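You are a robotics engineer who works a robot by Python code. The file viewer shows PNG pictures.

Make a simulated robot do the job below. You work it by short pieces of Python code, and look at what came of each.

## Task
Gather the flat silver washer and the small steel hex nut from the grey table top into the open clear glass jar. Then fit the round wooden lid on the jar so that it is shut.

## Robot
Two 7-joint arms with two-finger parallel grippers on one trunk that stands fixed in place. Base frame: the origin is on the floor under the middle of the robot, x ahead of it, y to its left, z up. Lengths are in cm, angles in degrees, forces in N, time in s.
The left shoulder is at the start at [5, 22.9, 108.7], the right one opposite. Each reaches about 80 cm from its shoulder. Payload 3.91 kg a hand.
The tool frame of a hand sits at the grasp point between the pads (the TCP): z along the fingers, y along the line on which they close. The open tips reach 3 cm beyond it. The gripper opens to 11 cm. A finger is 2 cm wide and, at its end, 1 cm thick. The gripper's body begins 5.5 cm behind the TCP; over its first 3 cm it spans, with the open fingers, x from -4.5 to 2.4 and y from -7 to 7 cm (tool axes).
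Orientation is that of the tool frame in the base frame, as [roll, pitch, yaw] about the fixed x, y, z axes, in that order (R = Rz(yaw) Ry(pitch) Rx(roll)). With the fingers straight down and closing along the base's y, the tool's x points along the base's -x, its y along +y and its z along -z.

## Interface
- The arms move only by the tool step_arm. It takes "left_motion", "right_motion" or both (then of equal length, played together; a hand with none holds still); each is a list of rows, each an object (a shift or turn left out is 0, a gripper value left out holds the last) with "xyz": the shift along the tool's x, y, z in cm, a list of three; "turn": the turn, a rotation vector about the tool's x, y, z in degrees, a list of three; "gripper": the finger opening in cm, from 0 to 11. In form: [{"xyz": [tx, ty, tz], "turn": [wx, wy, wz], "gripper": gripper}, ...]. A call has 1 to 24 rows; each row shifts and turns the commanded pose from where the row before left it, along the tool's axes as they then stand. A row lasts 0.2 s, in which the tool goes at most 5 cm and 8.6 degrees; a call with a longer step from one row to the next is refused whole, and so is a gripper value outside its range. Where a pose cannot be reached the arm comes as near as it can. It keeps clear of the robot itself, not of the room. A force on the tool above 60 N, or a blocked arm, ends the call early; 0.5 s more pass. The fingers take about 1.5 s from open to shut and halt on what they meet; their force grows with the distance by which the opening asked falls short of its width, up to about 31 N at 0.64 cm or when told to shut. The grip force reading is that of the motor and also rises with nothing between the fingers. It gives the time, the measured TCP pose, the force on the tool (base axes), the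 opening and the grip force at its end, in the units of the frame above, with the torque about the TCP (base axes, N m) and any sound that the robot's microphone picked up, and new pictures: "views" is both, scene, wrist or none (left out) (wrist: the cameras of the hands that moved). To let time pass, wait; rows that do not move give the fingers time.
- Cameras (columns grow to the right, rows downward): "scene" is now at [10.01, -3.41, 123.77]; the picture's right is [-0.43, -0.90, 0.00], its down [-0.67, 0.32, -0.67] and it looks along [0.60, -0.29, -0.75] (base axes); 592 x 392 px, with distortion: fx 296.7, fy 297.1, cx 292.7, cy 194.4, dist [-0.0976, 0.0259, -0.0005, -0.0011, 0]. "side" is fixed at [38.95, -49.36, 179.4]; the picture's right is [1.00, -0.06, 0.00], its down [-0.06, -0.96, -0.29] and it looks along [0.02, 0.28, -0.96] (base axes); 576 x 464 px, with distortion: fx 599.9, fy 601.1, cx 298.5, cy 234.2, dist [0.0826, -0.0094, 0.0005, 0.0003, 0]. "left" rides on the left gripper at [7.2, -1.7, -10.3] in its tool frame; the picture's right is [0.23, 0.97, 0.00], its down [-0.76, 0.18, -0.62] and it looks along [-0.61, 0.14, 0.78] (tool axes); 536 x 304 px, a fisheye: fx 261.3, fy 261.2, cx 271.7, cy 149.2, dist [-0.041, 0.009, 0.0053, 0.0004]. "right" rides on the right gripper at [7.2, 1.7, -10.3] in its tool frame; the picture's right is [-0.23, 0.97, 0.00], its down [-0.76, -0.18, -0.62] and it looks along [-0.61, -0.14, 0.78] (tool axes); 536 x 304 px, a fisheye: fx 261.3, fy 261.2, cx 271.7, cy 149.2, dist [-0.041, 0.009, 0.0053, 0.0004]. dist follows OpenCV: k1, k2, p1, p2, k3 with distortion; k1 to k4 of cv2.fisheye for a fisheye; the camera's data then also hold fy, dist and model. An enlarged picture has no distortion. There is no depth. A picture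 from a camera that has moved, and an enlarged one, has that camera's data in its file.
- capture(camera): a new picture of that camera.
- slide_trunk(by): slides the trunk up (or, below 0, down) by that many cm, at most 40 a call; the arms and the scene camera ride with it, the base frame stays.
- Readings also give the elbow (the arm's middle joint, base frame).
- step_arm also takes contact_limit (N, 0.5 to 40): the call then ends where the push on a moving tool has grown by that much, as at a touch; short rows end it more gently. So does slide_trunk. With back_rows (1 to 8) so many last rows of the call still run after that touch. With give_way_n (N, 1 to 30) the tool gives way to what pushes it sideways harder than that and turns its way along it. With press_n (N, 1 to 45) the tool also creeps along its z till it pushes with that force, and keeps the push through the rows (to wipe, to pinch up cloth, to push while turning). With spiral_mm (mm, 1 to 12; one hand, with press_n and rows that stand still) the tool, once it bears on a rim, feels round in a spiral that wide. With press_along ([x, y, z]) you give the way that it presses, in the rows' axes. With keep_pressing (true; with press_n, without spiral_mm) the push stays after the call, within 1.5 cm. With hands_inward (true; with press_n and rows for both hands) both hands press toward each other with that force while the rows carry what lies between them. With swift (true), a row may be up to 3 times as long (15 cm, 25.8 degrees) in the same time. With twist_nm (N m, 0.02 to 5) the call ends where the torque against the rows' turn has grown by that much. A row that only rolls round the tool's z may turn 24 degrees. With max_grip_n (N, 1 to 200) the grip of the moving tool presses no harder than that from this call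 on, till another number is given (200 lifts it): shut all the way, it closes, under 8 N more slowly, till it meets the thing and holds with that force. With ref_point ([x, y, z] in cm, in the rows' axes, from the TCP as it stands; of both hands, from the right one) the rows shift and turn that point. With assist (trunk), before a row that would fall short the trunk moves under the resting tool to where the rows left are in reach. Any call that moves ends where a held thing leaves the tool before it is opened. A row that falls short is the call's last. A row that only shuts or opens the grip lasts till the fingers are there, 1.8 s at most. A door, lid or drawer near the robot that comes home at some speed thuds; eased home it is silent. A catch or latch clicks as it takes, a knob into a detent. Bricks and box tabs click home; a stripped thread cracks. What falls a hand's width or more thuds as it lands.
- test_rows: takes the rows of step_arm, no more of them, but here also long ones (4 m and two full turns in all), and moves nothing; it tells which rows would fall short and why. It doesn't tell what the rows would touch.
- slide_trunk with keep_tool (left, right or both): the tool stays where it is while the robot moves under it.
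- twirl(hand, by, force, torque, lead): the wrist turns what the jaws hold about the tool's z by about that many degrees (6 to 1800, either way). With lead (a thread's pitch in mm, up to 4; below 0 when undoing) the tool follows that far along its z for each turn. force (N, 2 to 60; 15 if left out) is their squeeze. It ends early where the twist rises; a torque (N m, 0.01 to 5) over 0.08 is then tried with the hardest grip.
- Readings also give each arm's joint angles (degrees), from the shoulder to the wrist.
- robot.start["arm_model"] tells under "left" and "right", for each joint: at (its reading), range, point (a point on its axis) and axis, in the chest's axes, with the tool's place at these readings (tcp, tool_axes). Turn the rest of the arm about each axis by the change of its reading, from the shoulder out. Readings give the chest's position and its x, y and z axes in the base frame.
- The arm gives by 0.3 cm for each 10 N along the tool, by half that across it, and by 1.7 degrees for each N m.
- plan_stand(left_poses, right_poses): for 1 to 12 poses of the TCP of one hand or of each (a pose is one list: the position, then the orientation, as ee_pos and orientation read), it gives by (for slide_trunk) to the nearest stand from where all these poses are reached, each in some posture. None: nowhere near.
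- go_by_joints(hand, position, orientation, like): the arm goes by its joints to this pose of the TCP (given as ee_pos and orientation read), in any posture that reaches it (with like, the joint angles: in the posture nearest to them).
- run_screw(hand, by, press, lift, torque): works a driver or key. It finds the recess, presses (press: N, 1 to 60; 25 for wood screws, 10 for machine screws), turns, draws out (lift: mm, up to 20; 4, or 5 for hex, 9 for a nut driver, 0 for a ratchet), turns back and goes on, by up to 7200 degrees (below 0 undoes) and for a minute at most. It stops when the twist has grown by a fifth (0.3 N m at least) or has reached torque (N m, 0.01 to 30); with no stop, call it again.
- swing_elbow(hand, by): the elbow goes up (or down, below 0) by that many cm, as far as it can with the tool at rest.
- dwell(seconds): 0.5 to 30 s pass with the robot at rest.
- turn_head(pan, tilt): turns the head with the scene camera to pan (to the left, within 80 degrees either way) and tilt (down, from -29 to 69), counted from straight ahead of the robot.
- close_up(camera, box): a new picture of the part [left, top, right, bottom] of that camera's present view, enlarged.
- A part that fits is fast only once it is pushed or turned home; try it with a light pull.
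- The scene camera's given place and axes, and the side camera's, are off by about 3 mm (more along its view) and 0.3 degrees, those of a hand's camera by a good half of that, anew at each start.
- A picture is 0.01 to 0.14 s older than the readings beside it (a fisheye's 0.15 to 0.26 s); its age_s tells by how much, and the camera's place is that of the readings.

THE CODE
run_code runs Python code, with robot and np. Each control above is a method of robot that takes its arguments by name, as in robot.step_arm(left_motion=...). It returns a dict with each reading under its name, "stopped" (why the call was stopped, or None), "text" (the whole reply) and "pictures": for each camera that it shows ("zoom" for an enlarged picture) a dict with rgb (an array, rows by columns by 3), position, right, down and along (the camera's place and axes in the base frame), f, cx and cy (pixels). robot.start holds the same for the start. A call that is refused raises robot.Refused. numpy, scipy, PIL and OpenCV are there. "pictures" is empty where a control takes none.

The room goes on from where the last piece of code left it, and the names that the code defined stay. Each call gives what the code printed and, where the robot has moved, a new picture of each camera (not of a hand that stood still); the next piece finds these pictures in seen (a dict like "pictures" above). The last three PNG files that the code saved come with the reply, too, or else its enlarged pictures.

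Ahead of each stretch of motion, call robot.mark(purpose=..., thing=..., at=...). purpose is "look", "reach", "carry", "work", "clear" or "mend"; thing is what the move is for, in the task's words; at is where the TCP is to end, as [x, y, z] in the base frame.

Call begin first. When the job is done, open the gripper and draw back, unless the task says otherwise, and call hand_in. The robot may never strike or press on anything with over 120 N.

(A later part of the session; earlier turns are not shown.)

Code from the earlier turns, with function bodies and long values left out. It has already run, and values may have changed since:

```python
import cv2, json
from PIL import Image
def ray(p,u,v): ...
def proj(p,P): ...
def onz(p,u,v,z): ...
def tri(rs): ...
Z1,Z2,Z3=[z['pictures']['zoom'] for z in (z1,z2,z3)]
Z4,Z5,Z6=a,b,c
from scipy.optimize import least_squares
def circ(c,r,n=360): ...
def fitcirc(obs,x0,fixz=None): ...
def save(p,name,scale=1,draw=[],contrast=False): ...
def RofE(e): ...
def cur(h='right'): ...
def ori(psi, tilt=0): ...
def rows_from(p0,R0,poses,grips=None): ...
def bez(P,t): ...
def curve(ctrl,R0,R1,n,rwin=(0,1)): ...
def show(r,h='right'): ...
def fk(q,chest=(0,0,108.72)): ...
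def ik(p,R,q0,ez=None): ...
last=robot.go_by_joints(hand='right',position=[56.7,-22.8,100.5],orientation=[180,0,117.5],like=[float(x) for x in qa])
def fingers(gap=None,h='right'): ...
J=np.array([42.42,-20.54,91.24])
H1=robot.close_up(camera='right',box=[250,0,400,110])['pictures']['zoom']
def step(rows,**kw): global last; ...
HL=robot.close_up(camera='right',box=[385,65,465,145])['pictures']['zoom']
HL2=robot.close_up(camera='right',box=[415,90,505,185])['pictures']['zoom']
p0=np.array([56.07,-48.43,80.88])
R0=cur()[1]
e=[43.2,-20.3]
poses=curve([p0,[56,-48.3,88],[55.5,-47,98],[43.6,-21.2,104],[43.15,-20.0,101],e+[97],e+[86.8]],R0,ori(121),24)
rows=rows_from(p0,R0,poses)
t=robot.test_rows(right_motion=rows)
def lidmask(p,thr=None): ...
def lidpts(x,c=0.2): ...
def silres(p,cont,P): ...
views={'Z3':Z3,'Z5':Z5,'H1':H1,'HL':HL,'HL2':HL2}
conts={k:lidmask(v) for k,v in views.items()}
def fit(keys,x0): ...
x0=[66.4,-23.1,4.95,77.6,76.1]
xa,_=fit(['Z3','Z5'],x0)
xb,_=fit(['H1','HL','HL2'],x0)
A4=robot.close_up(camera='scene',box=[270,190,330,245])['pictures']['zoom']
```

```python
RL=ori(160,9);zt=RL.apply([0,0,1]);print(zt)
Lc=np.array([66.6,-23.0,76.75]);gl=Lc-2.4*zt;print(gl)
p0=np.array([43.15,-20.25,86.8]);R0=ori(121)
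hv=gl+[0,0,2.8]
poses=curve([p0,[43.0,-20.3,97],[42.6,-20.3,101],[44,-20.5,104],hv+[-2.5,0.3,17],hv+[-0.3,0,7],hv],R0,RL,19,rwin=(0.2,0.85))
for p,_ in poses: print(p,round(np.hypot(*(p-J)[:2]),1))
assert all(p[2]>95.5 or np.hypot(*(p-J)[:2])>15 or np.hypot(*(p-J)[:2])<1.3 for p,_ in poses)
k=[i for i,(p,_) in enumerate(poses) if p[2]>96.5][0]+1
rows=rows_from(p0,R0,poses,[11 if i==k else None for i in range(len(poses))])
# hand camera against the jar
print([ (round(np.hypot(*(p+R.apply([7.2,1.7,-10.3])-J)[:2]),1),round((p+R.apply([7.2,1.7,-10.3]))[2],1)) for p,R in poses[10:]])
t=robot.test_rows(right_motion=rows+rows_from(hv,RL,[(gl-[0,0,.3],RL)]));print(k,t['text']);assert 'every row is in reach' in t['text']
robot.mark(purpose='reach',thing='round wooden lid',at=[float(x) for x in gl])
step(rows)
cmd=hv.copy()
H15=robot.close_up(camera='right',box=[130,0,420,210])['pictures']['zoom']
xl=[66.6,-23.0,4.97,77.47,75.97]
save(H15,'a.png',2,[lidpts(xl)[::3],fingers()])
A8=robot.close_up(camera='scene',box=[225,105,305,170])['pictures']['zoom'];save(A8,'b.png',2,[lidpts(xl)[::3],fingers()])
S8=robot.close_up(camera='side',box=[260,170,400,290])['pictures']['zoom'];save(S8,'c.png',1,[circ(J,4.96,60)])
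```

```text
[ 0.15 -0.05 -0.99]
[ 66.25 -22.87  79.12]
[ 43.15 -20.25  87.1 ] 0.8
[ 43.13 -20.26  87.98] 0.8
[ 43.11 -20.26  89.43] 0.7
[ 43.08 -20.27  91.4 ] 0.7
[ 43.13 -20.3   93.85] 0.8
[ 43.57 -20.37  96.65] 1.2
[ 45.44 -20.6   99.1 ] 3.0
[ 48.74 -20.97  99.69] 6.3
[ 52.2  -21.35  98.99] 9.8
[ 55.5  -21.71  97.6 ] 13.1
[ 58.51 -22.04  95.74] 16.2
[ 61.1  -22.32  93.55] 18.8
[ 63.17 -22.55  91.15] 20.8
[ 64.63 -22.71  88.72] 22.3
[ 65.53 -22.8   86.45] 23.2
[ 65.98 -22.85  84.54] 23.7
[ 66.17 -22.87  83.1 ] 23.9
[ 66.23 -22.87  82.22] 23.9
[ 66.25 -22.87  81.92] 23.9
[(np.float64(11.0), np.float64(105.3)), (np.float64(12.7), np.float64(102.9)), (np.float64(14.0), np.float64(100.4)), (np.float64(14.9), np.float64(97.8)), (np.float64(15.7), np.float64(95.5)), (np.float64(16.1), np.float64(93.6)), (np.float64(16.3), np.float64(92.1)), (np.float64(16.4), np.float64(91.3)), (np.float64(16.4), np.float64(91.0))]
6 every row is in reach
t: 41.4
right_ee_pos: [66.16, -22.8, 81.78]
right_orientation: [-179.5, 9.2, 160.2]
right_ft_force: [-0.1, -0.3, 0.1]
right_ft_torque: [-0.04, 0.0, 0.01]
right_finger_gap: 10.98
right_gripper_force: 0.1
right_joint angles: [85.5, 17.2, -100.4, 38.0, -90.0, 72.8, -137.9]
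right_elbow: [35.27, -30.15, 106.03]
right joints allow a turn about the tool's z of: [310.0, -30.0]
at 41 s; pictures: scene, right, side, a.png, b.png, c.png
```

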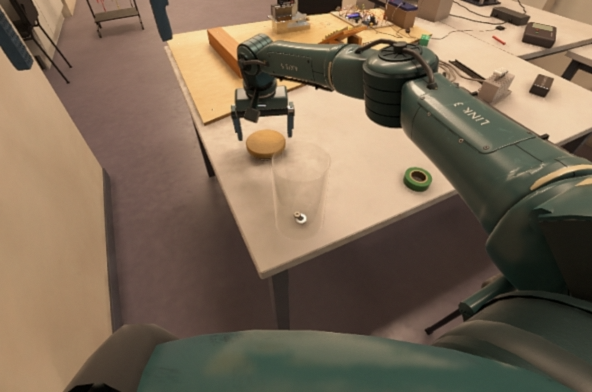

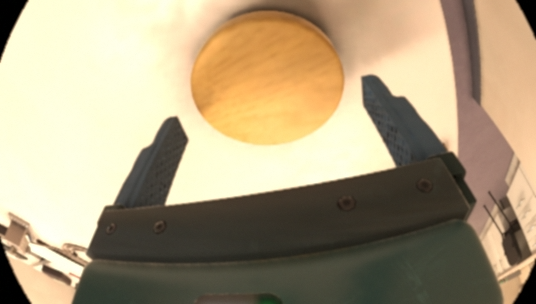

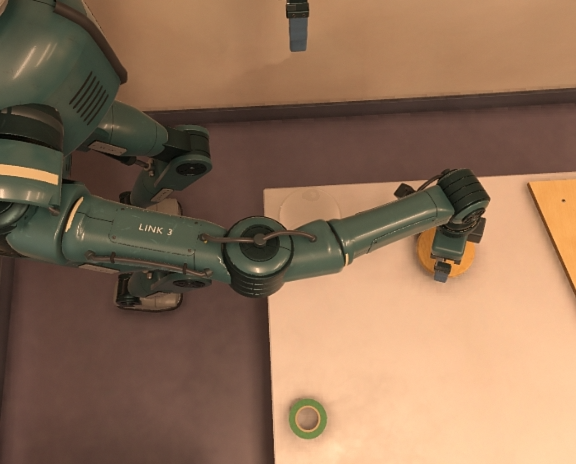

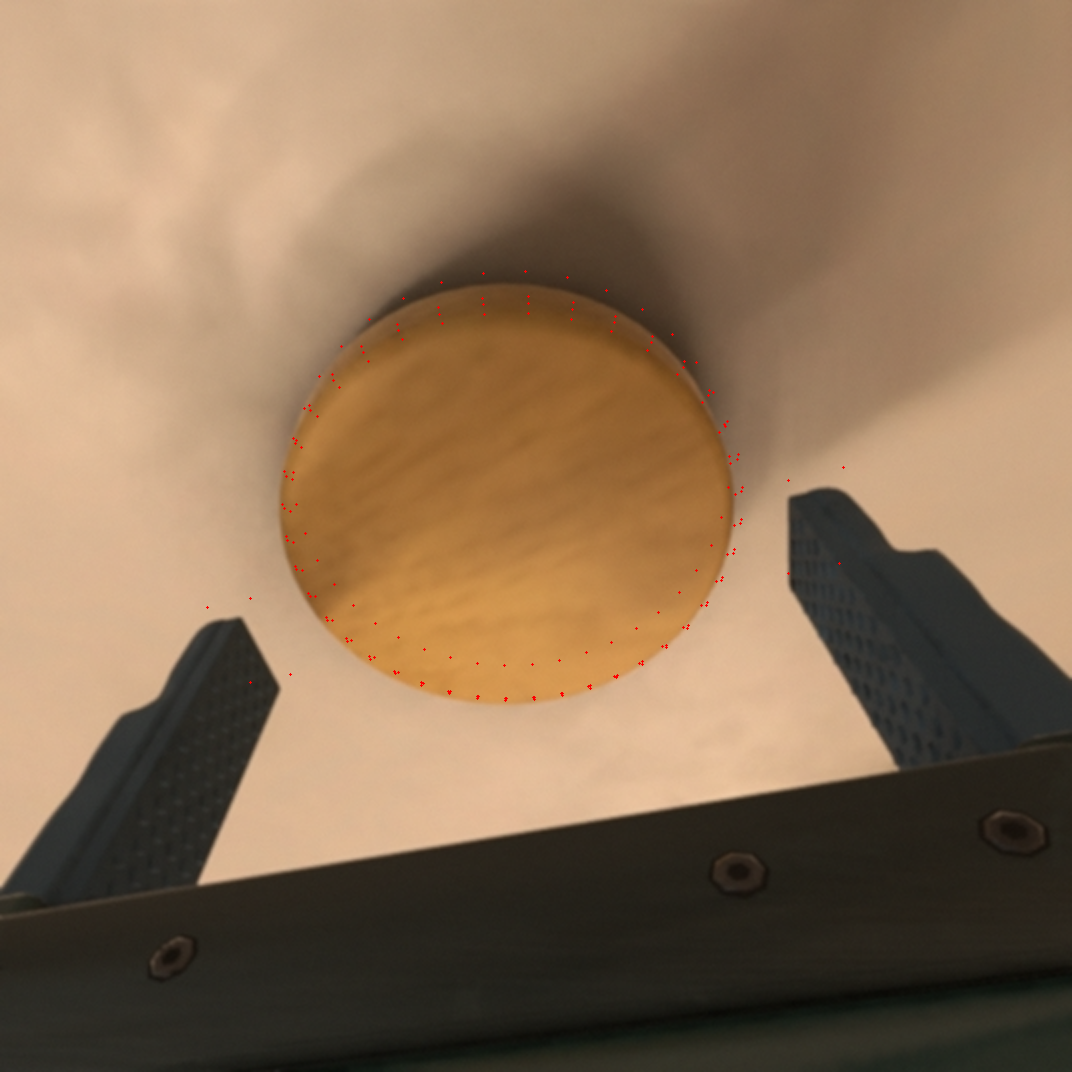

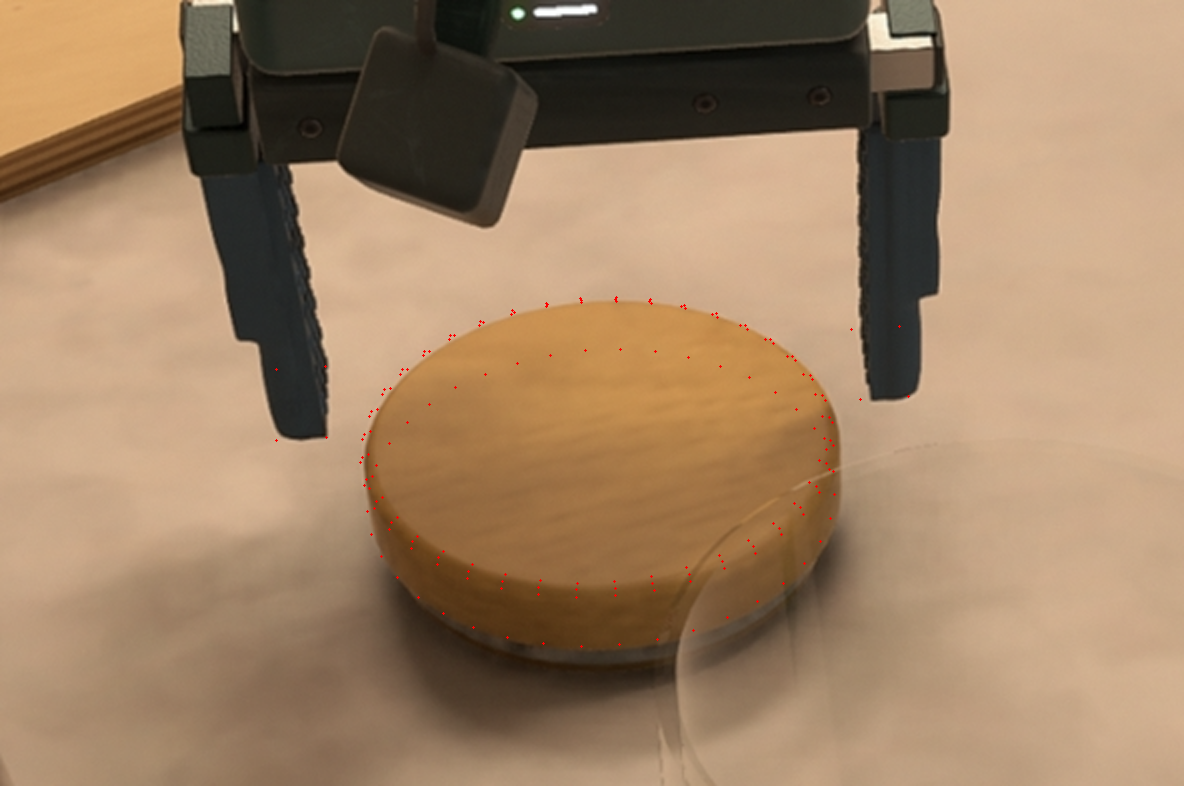

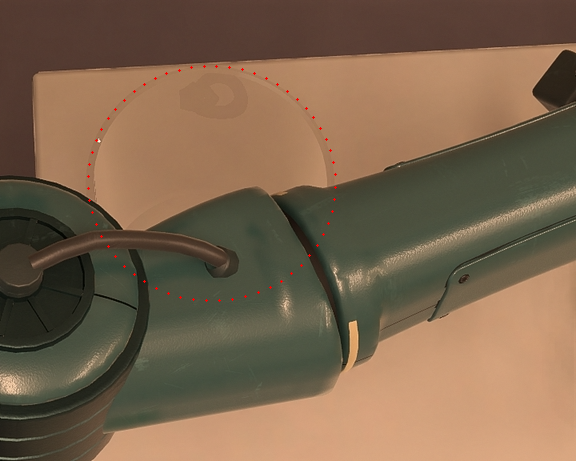

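```python
p0,R0=cur()
step(rows_from(p0,R0,curve([p0,p0+[0.05,-0.05,-2.66]],R0,R0,4)))
A9=robot.close_up(camera='scene',box=[225,110,305,170])['pictures']['zoom'];save(A9,'b.png',2,[fingers()])
H16=robot.close_up(camera='right',box=[130,0,420,210])['pictures']['zoom'];save(H16,'a.png',2,[lidpts(xl)[::3],fingers()])
```

```text
t: 42.6
right_ee_pos: [66.37, -22.84, 79.27]
right_orientation: [-179.6, 9.2, 160.2]
right_ft_force: [-0.2, -0.3, 0.3]
right_ft_torque: [0.03, -0.02, 0.02]
right_finger_gap: 10.98
right_gripper_force: 0.0
right_joint angles: [82.6, 15.2, -100.4, 34.0, -90.2, 70.4, -139.7]
right_elbow: [35.1, -29.15, 104.39]
right joints allow a turn about the tool's z of: [310.0, -30.0]
at 43 s; pictures: scene, right, side, b.png, a.png
```

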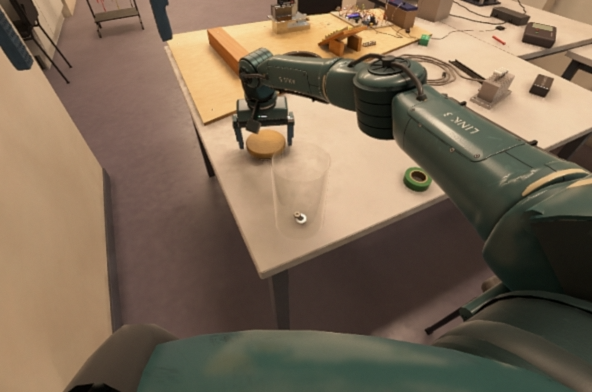

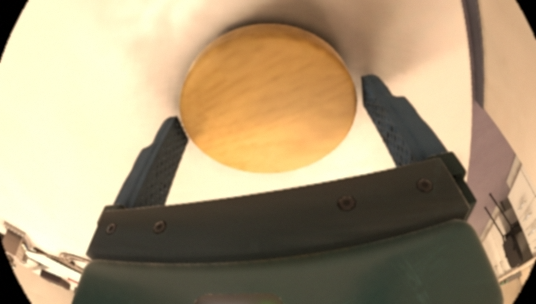

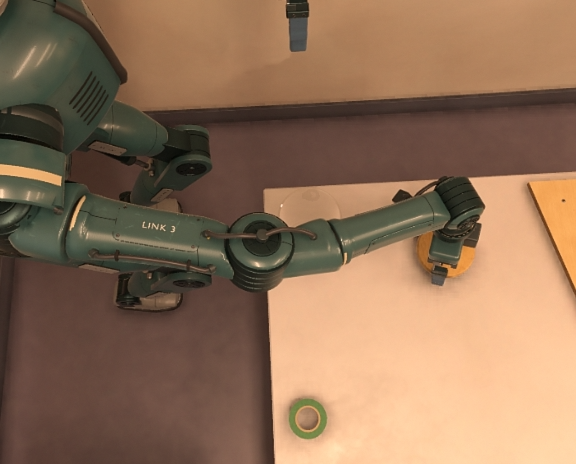

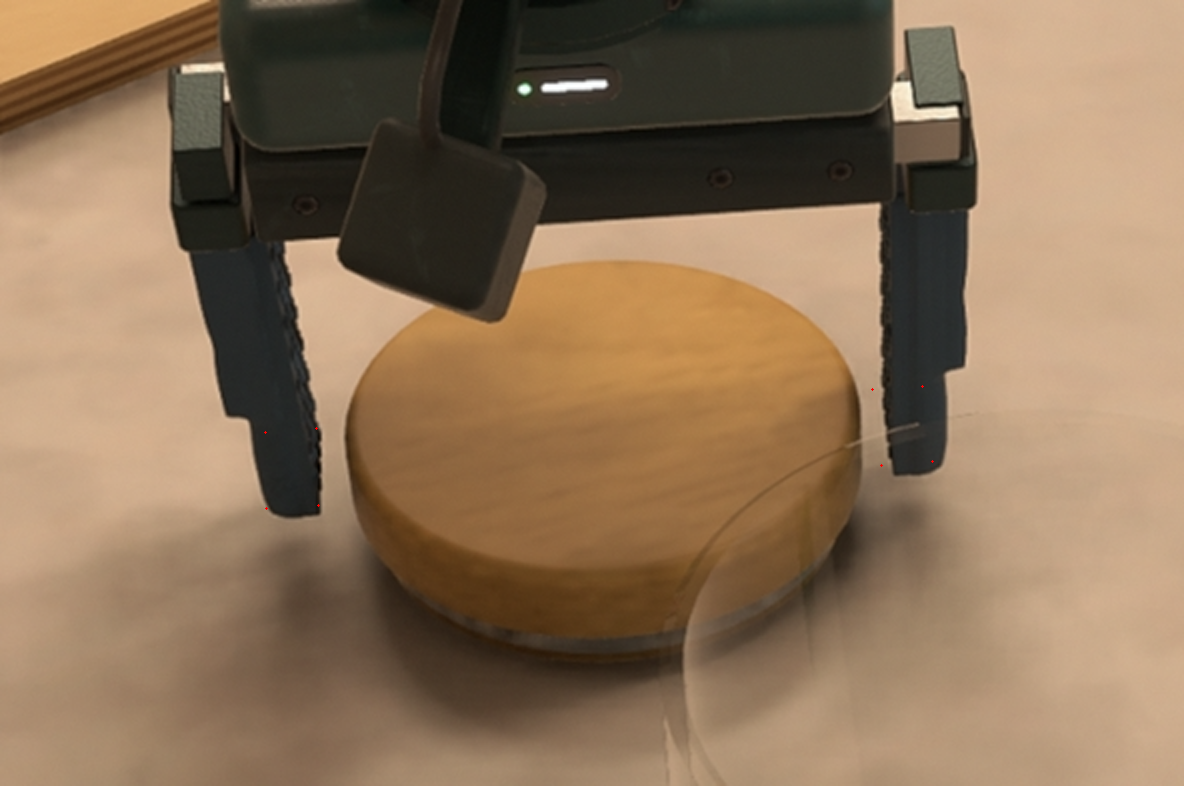

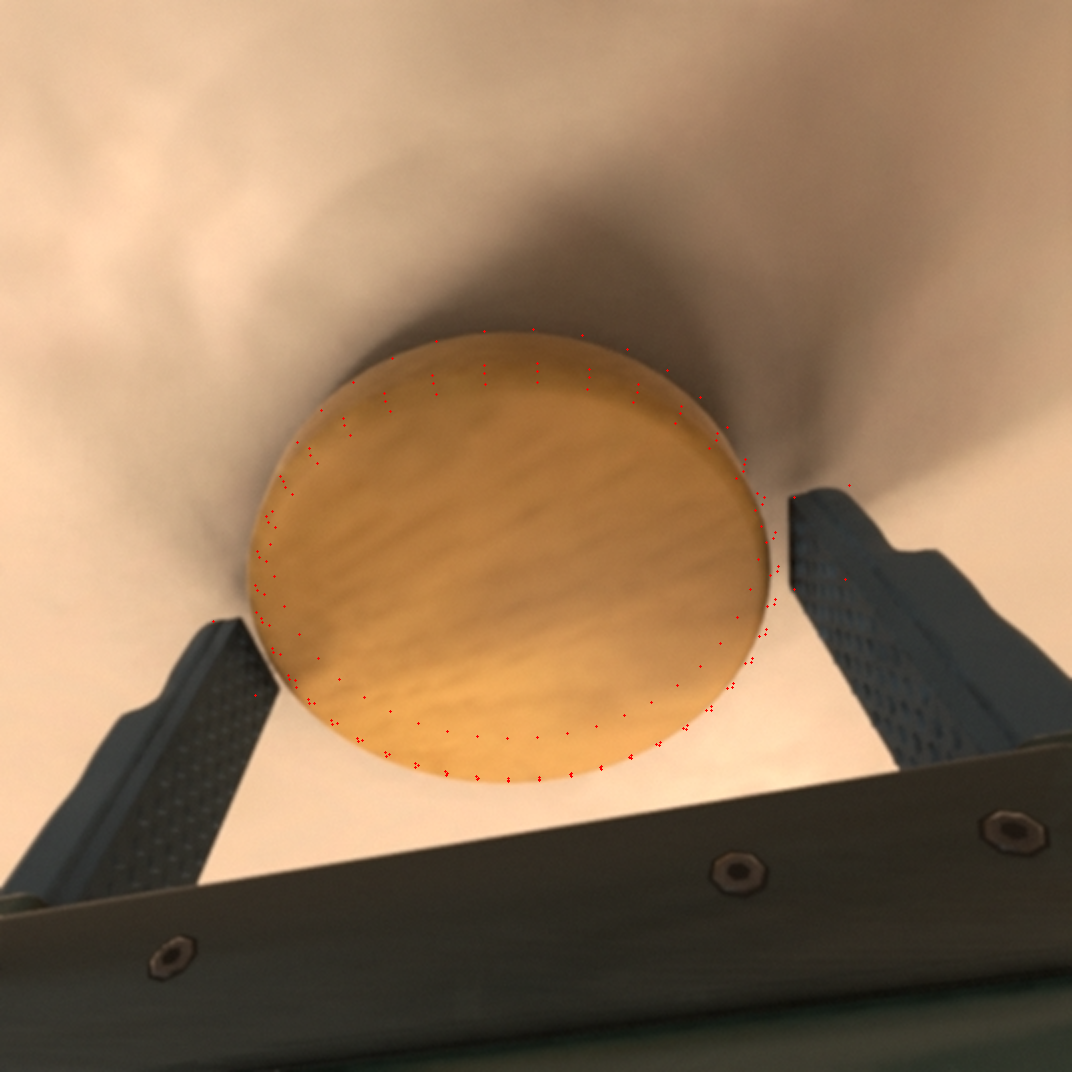

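```python
step([{'gripper':8.8}],max_grip_n=200)
A10=robot.close_up(camera='scene',box=[225,110,305,170])['pictures']['zoom'];save(A10,'b.png',2,[fingers()])
H17=robot.close_up(camera='right',box=[130,0,420,210])['pictures']['zoom'];save(H17,'a.png',1)
pg,Rg=cur()
```

```text
t: 43.4
right_ee_pos: [66.33, -22.95, 79.25]
right_orientation: [-179.6, 9.2, 160.2]
right_ft_force: [0.0, -0.3, 0.2]
right_mean force: [0.1, -0.04, -0.34]
right_ft_torque: [0.0, 0.02, -0.02]
right_finger_gap: 9.85
right_gripper_force: 31.3
right_joint angles: [82.7, 15.3, -100.4, 34.1, -90.2, 70.4, -139.6]
right_elbow: [35.1, -29.15, 104.39]
right joints allow a turn about the tool's z of: [310.0, -30.0]
at 43 s; pictures: scene, right, side, b.png, a.png
```

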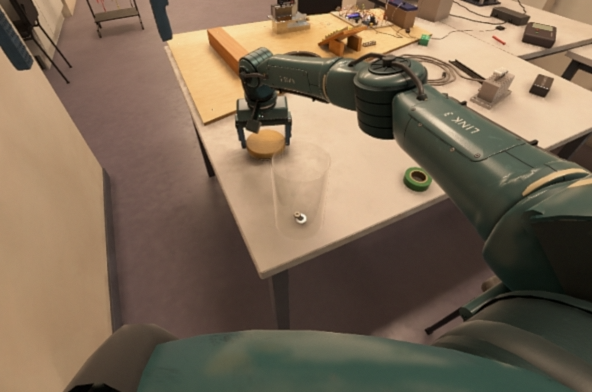

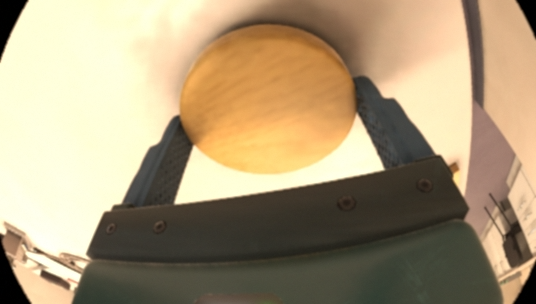

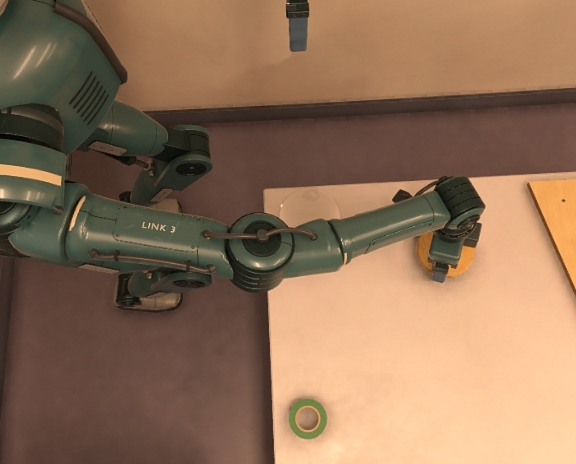

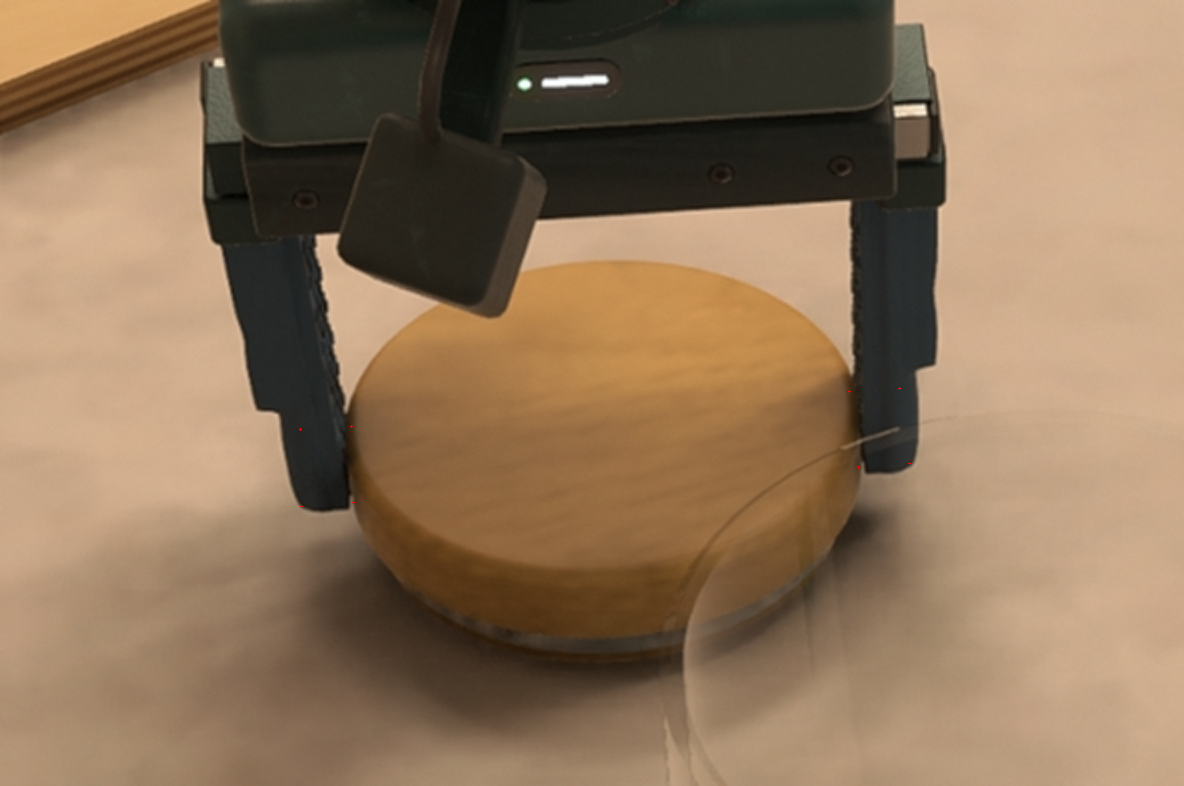

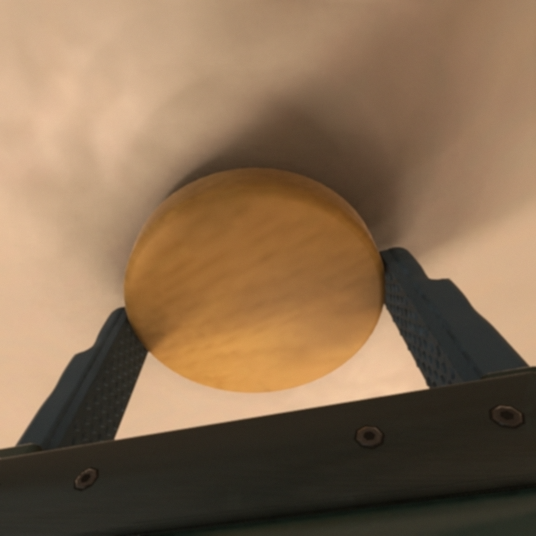

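```python
p0,R0=cur()
tg=np.array([42.31,-20.36,96.3])
poses=curve([p0,p0+[0,0,12],[61,-22.4,103],[43,-20.4,104],tg],R0,R0,20)
assert all(p[2]>97.5 or np.hypot(*(p-J)[:2])>13 or np.hypot(*(p-J)[:2])<0.8 for p,_ in poses)
rows=rows_from(p0,R0,poses)
t=robot.test_rows(right_motion=rows+rows_from(tg,R0,[(tg-[0,0,3],R0)]));print(t['text']);assert 'every row is in reach' in t['text']
robot.mark(purpose='carry',thing='round wooden lid',at=[42.31,-20.36,94.55])
step(rows)
A11=robot.close_up(camera='scene',box=[255,120,345,190])['pictures']['zoom']
H18=robot.close_up(camera='right',box=[130,0,420,210])['pictures']['zoom']
S11=robot.close_up(camera='side',box=[265,175,360,260])['pictures']['zoom']
dp=cur()[0]-pg
xl2=[66.44+dp[0],-23.1+dp[1],4.97,77.42+dp[2],75.91+dp[2]]
save(A11,'a.png',2,[lidpts(xl2)[::3],circ(J,4.96,120)]);save(S11,'b.png',2,[lidpts(xl2)[::3],circ(J,4.96,120)]);save(H18,'c.png',2,[circ(J,4.96,60)])
```

```text
every row is in reach
t: 47.8
right_ee_pos: [42.51, -20.32, 96.29]
right_orientation: [-179.7, 8.9, 160.2]
right_ft_force: [0.0, 0.6, -0.7]
right_ft_torque: [-0.02, 0.03, -0.04]
right_finger_gap: 9.85
right_gripper_force: 31.0
right_joint angles: [108.2, 50.7, -99.2, 116.7, -86.4, 88.9, -95.0]
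right_elbow: [25.25, -45.55, 114.76]
right joints allow a turn about the tool's z of: [270.0, -70.0]
at 48 s; pictures: scene, right, side, a.png, b.png, c.png
```

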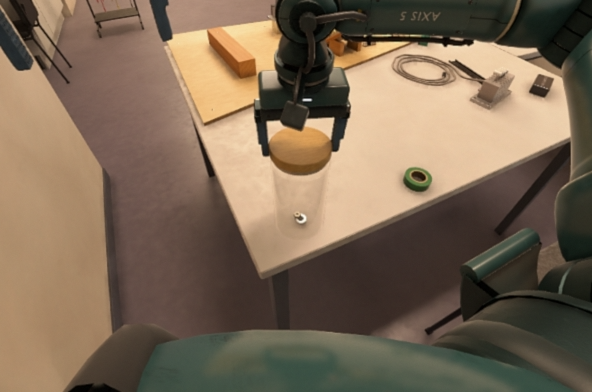

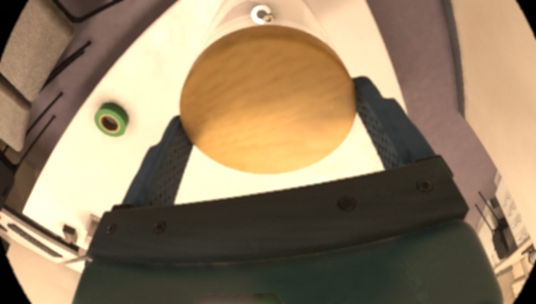

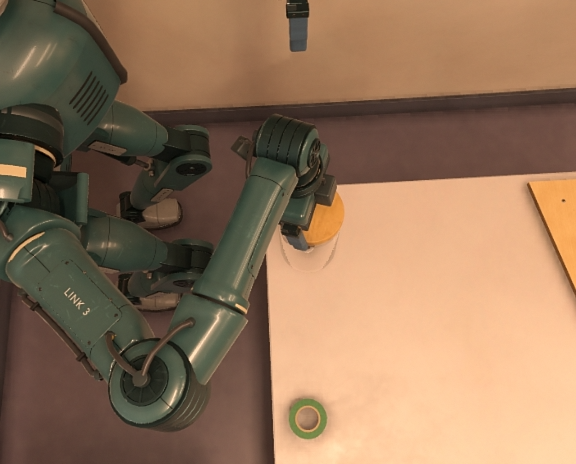

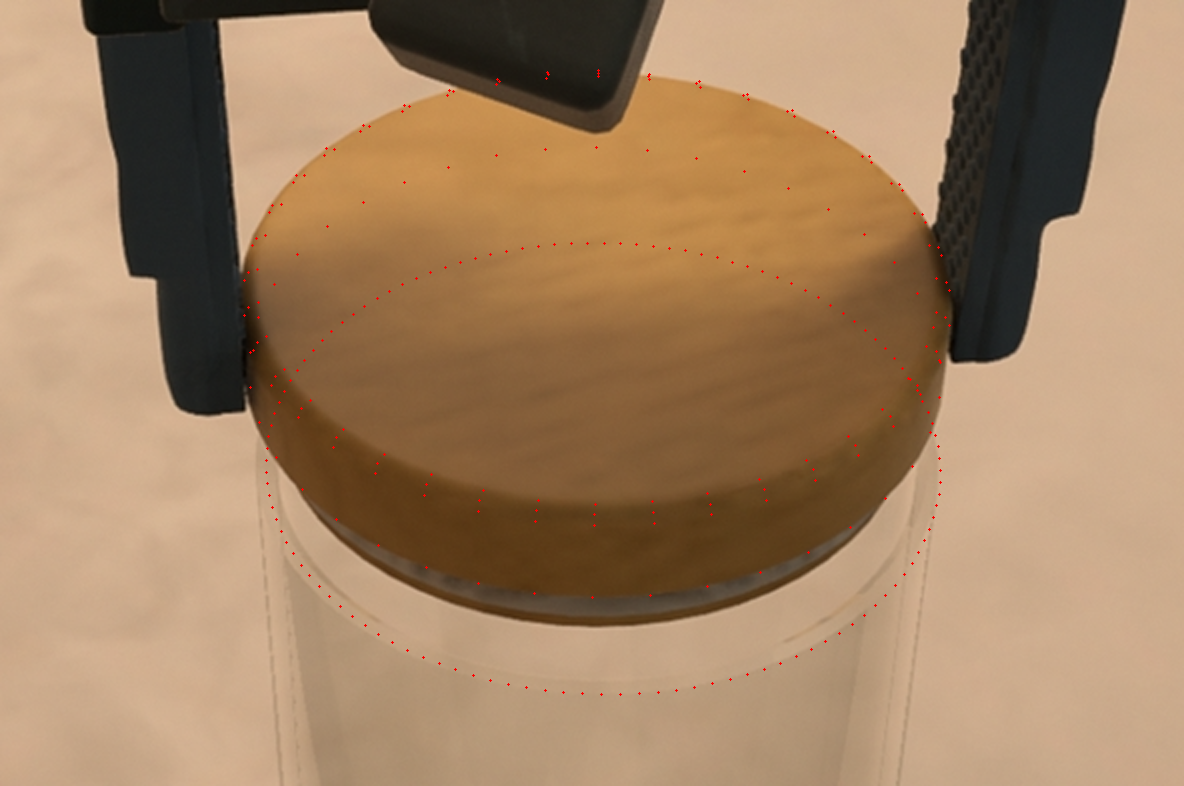

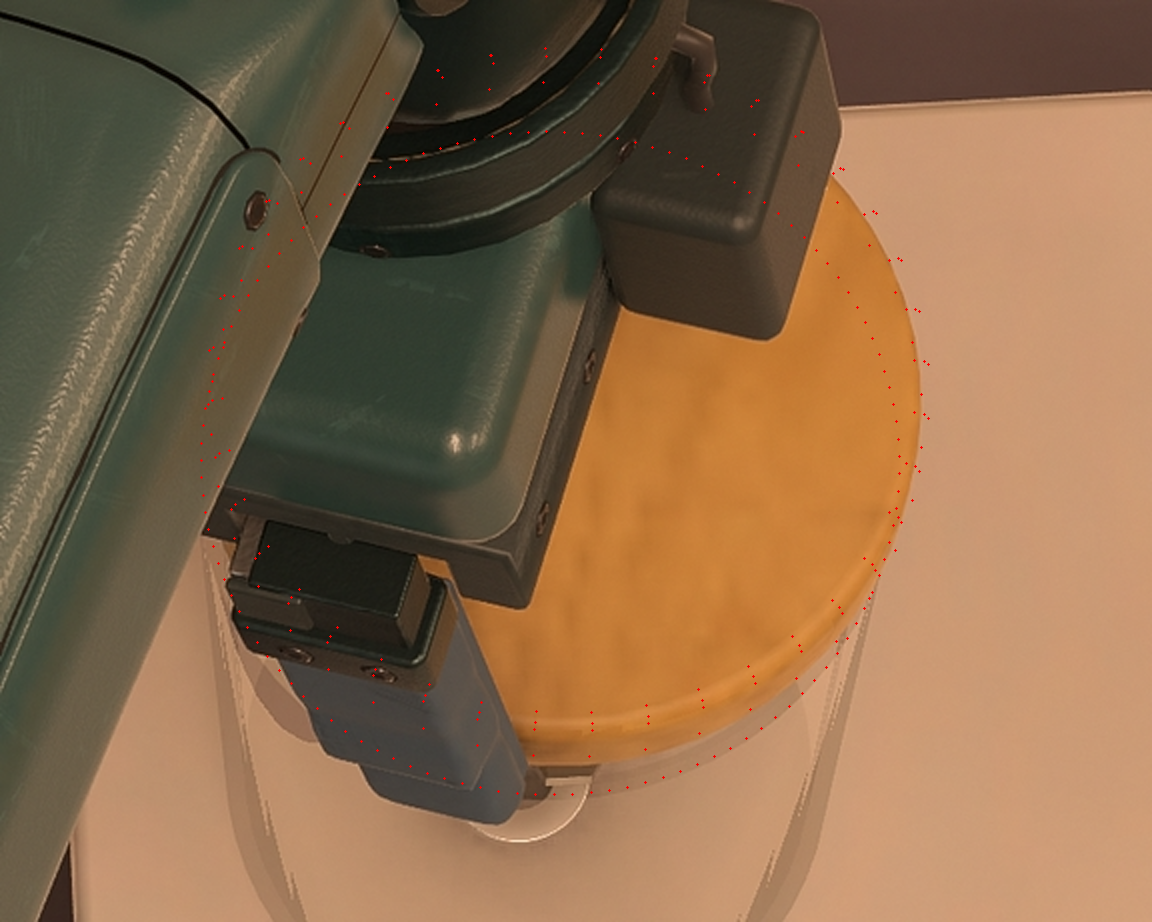

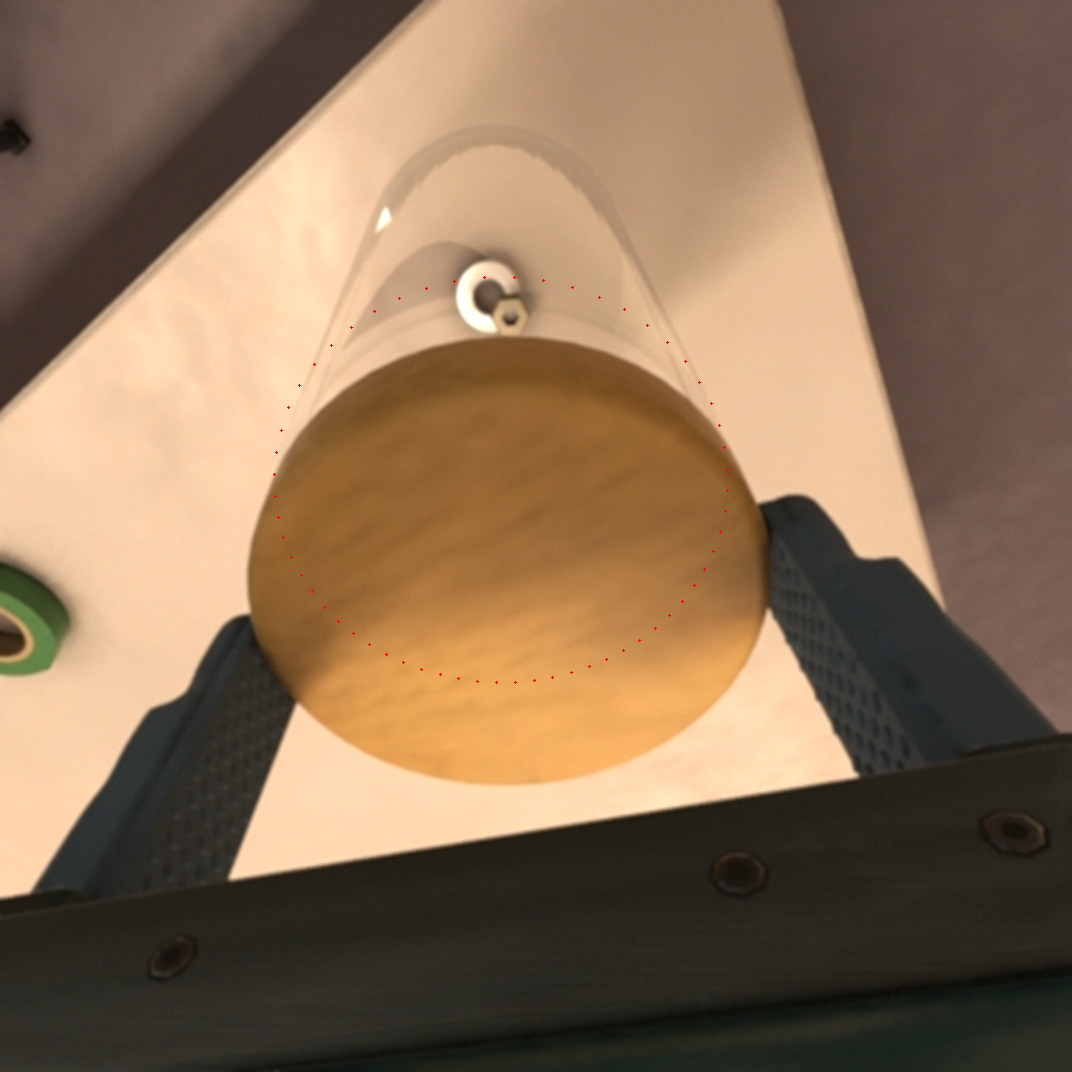

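```python
def enh(p,name,k=10,sc=2):
    g=cv2.cvtColor(p['rgb'],cv2.COLOR_RGB2GRAY)
    g=g.astype(float)-cv2.medianBlur(g,31)
    g=np.clip(128+g*k,0,255).astype(np.uint8)
    Image.fromarray(cv2.resize(g,None,fx=sc,fy=sc,interpolation=cv2.INTER_CUBIC)).save(name)
enh(A11,'a.png',14);enh(S11,'b.png',8)
H19=robot.close_up(camera='right',box=[180,0,360,90])['pictures']['zoom'];save(H19,'c.png',2)
```

```text
at 48 s; pictures: a.png, b.png, c.png
```

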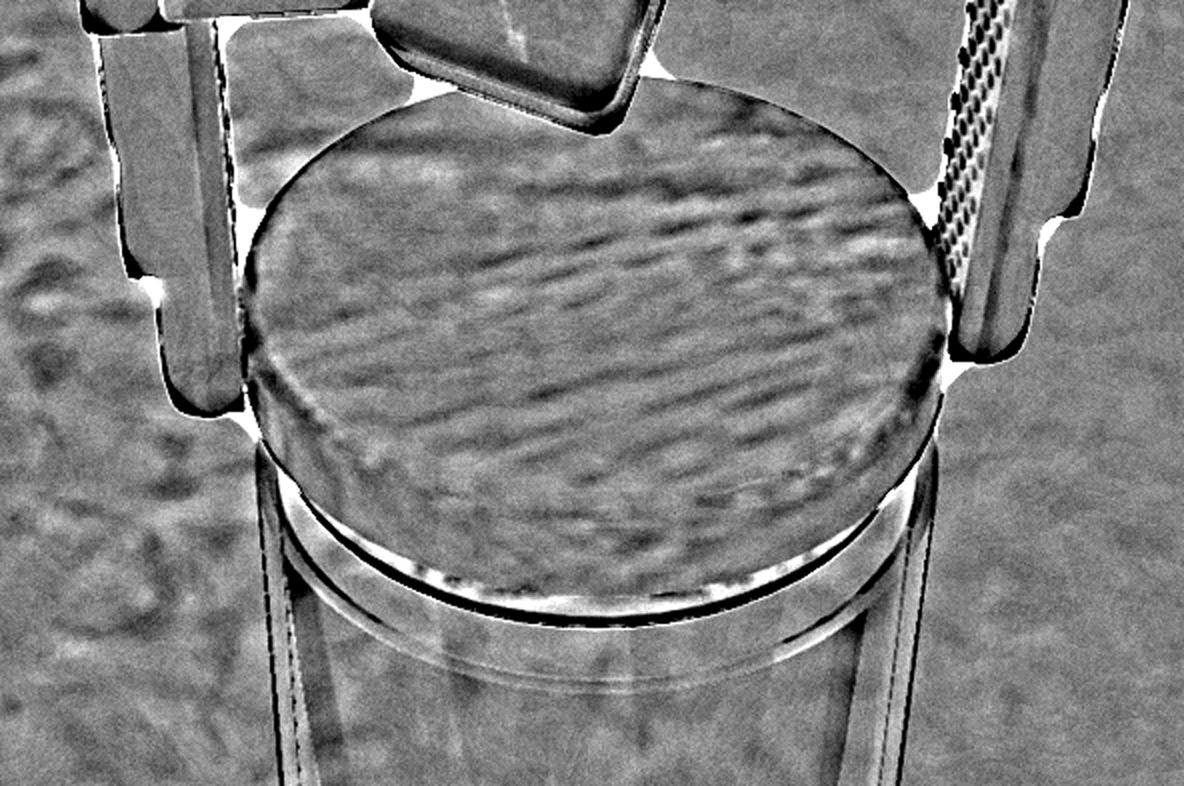

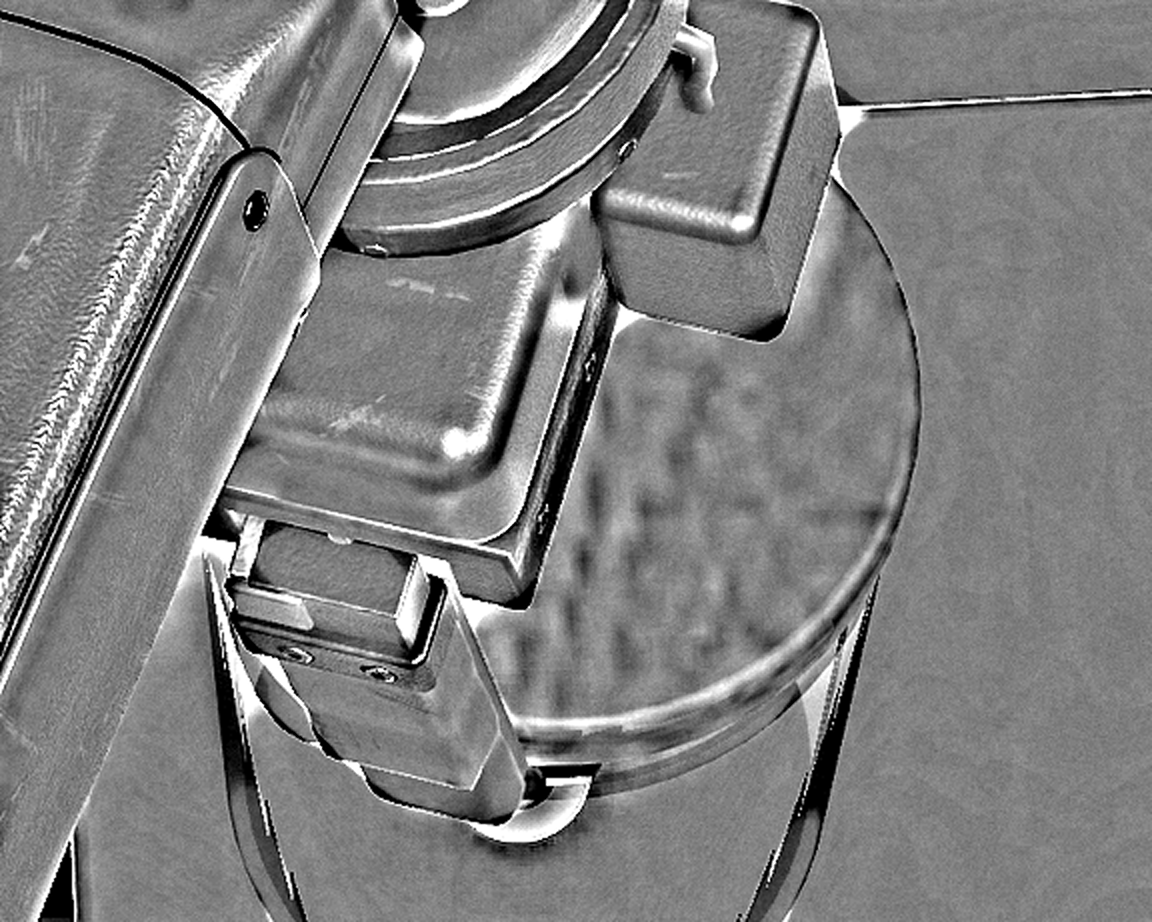

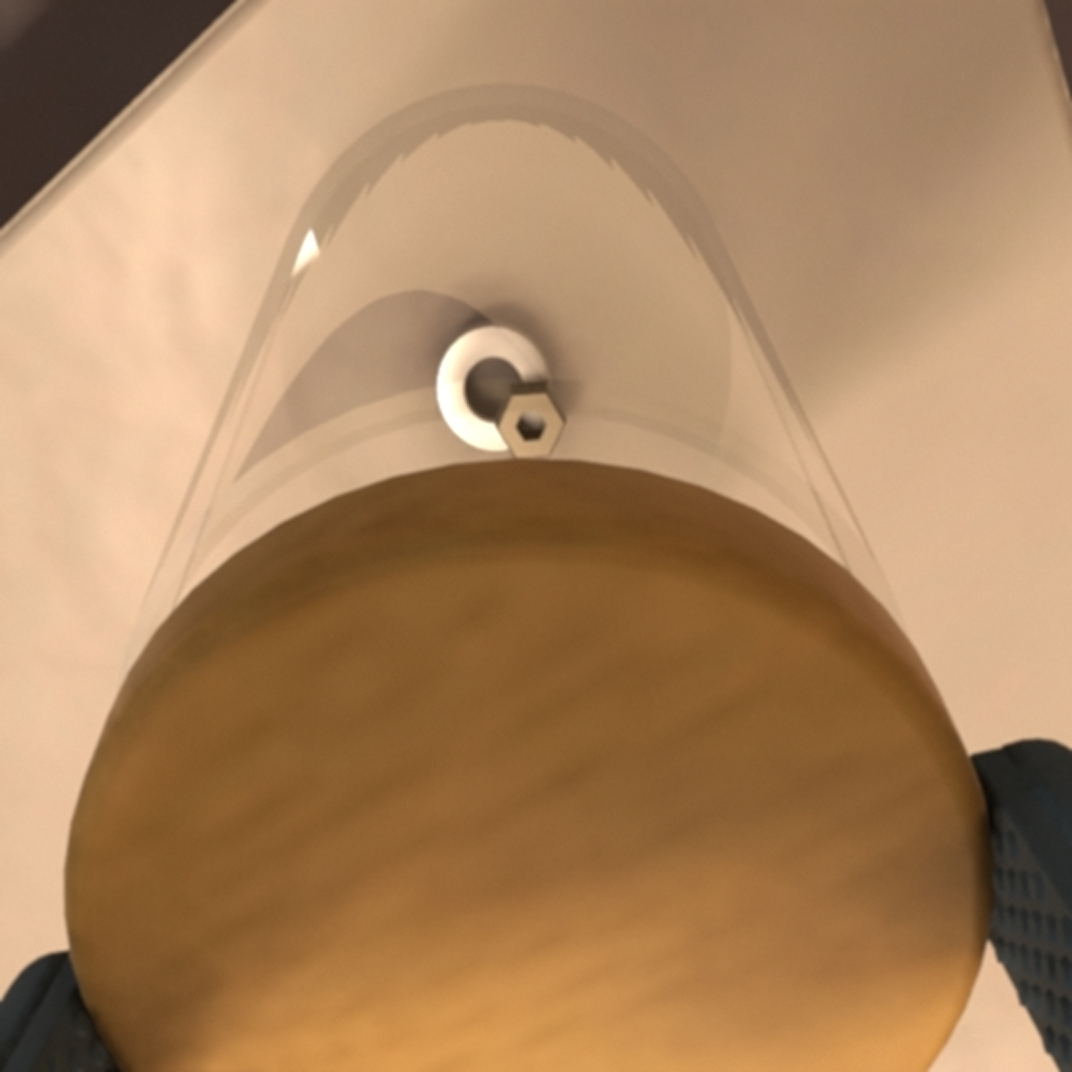

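```python
h=lambda L:[((u-.5)/2,(v-.5)/2) for u,v in L]
rimA=h([(257,460),(938,465),(600,694),(445,668),(780,660),(330,602),(870,606)])
rimS=h([(595,796),(700,768),(797,701)])
def fitr(obs,x0,r):
    def res(x):
        return [np.hypot(*(onz(p,u,v,x[2])[:2]-x[:2]))-r for p,pts in obs for u,v in pts]
    s=least_squares(res,x0);return s.x,s.fun
rimZ=h([(172,370),(669,370),(420,604)])
print('rim',fitcirc([(A11,rimA),(S11,rimS),(Z1,rimZ)],[42.4,-20.5,91.2,5]))
lidA=h([(245,300),(262,222),(340,138),(440,92),(700,84),(820,124),(900,185),(943,390),(900,486),(800,560),(600,598),(400,560),(285,474),(250,400)])
lidS=h([(850,198),(900,288),(921,400),(905,510),(860,612),(760,708),(620,761)])
f=lambda x:np.r_[silres(A11,lidA,lidpts(x)),silres(S11,lidS,lidpts(x))]
s=least_squares(f,xl2,diff_step=1e-4);print('lid',s.x,s.fun)
```

```text
rim (array([ 42.43, -20.51,  91.29,   5.01]), array([ 0.04, -0.06, -0.  ,  0.02, -0.04,  0.01, -0.04,  0.05,  0.05,
       -0.  ,  0.04, -0.09,  0.04]))
lid [ 42.56 -20.49   4.97  94.47  92.92] [-0.01 -0.06 -0.05 -0.04  0.02  0.    0.02  0.02  0.04  0.02  0.05 -0.01
 -0.04 -0.06  0.12  0.09  0.05  0.01 -0.04 -0.06 -0.08]
at 48 s; pictures: none, as the robot has not moved
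```

```python
p0,R0=cur()
dz=[-0.3,-0.55,-0.75,-0.9,-1.05,-1.2,-1.35,-1.5,-1.65,-1.8]
poses=[(p0+[-0.12,-0.02,d],R0) for d in dz]
step(rows_from(p0,R0,poses),contact_limit=5)
A12=robot.close_up(camera='scene',box=[255,120,345,190])['pictures']['zoom'];save(A12,'a.png',2)
S12=robot.close_up(camera='side',box=[265,175,360,260])['pictures']['zoom'];save(S12,'b.png',1)
H20=robot.close_up(camera='right',box=[180,0,360,90])['pictures']['zoom'];save(H20,'c.png',1)
```

```text
t: 50.5
right_ee_pos: [42.28, -20.28, 94.79]
right_orientation: [-179.7, 8.9, 160.2]
right_ft_force: [-0.6, -0.1, 1.5]
right_ft_torque: [-0.04, -0.05, 0.05]
right_finger_gap: 9.85
right_gripper_force: 30.5
right_joint angles: [106.8, 50.9, -100.6, 117.6, -88.4, 87.1, -94.2]
right_elbow: [25.4, -45.84, 114.74]
right joints allow a turn about the tool's z of: [260.0, -70.0]
stopped in row 10 (right hand): the force on the tool changed by as much as was asked; the commanded pose now lies on the row's line, as far along as the tool got
at 51 s; pictures: scene, right, side, a.png, b.png, c.png
```

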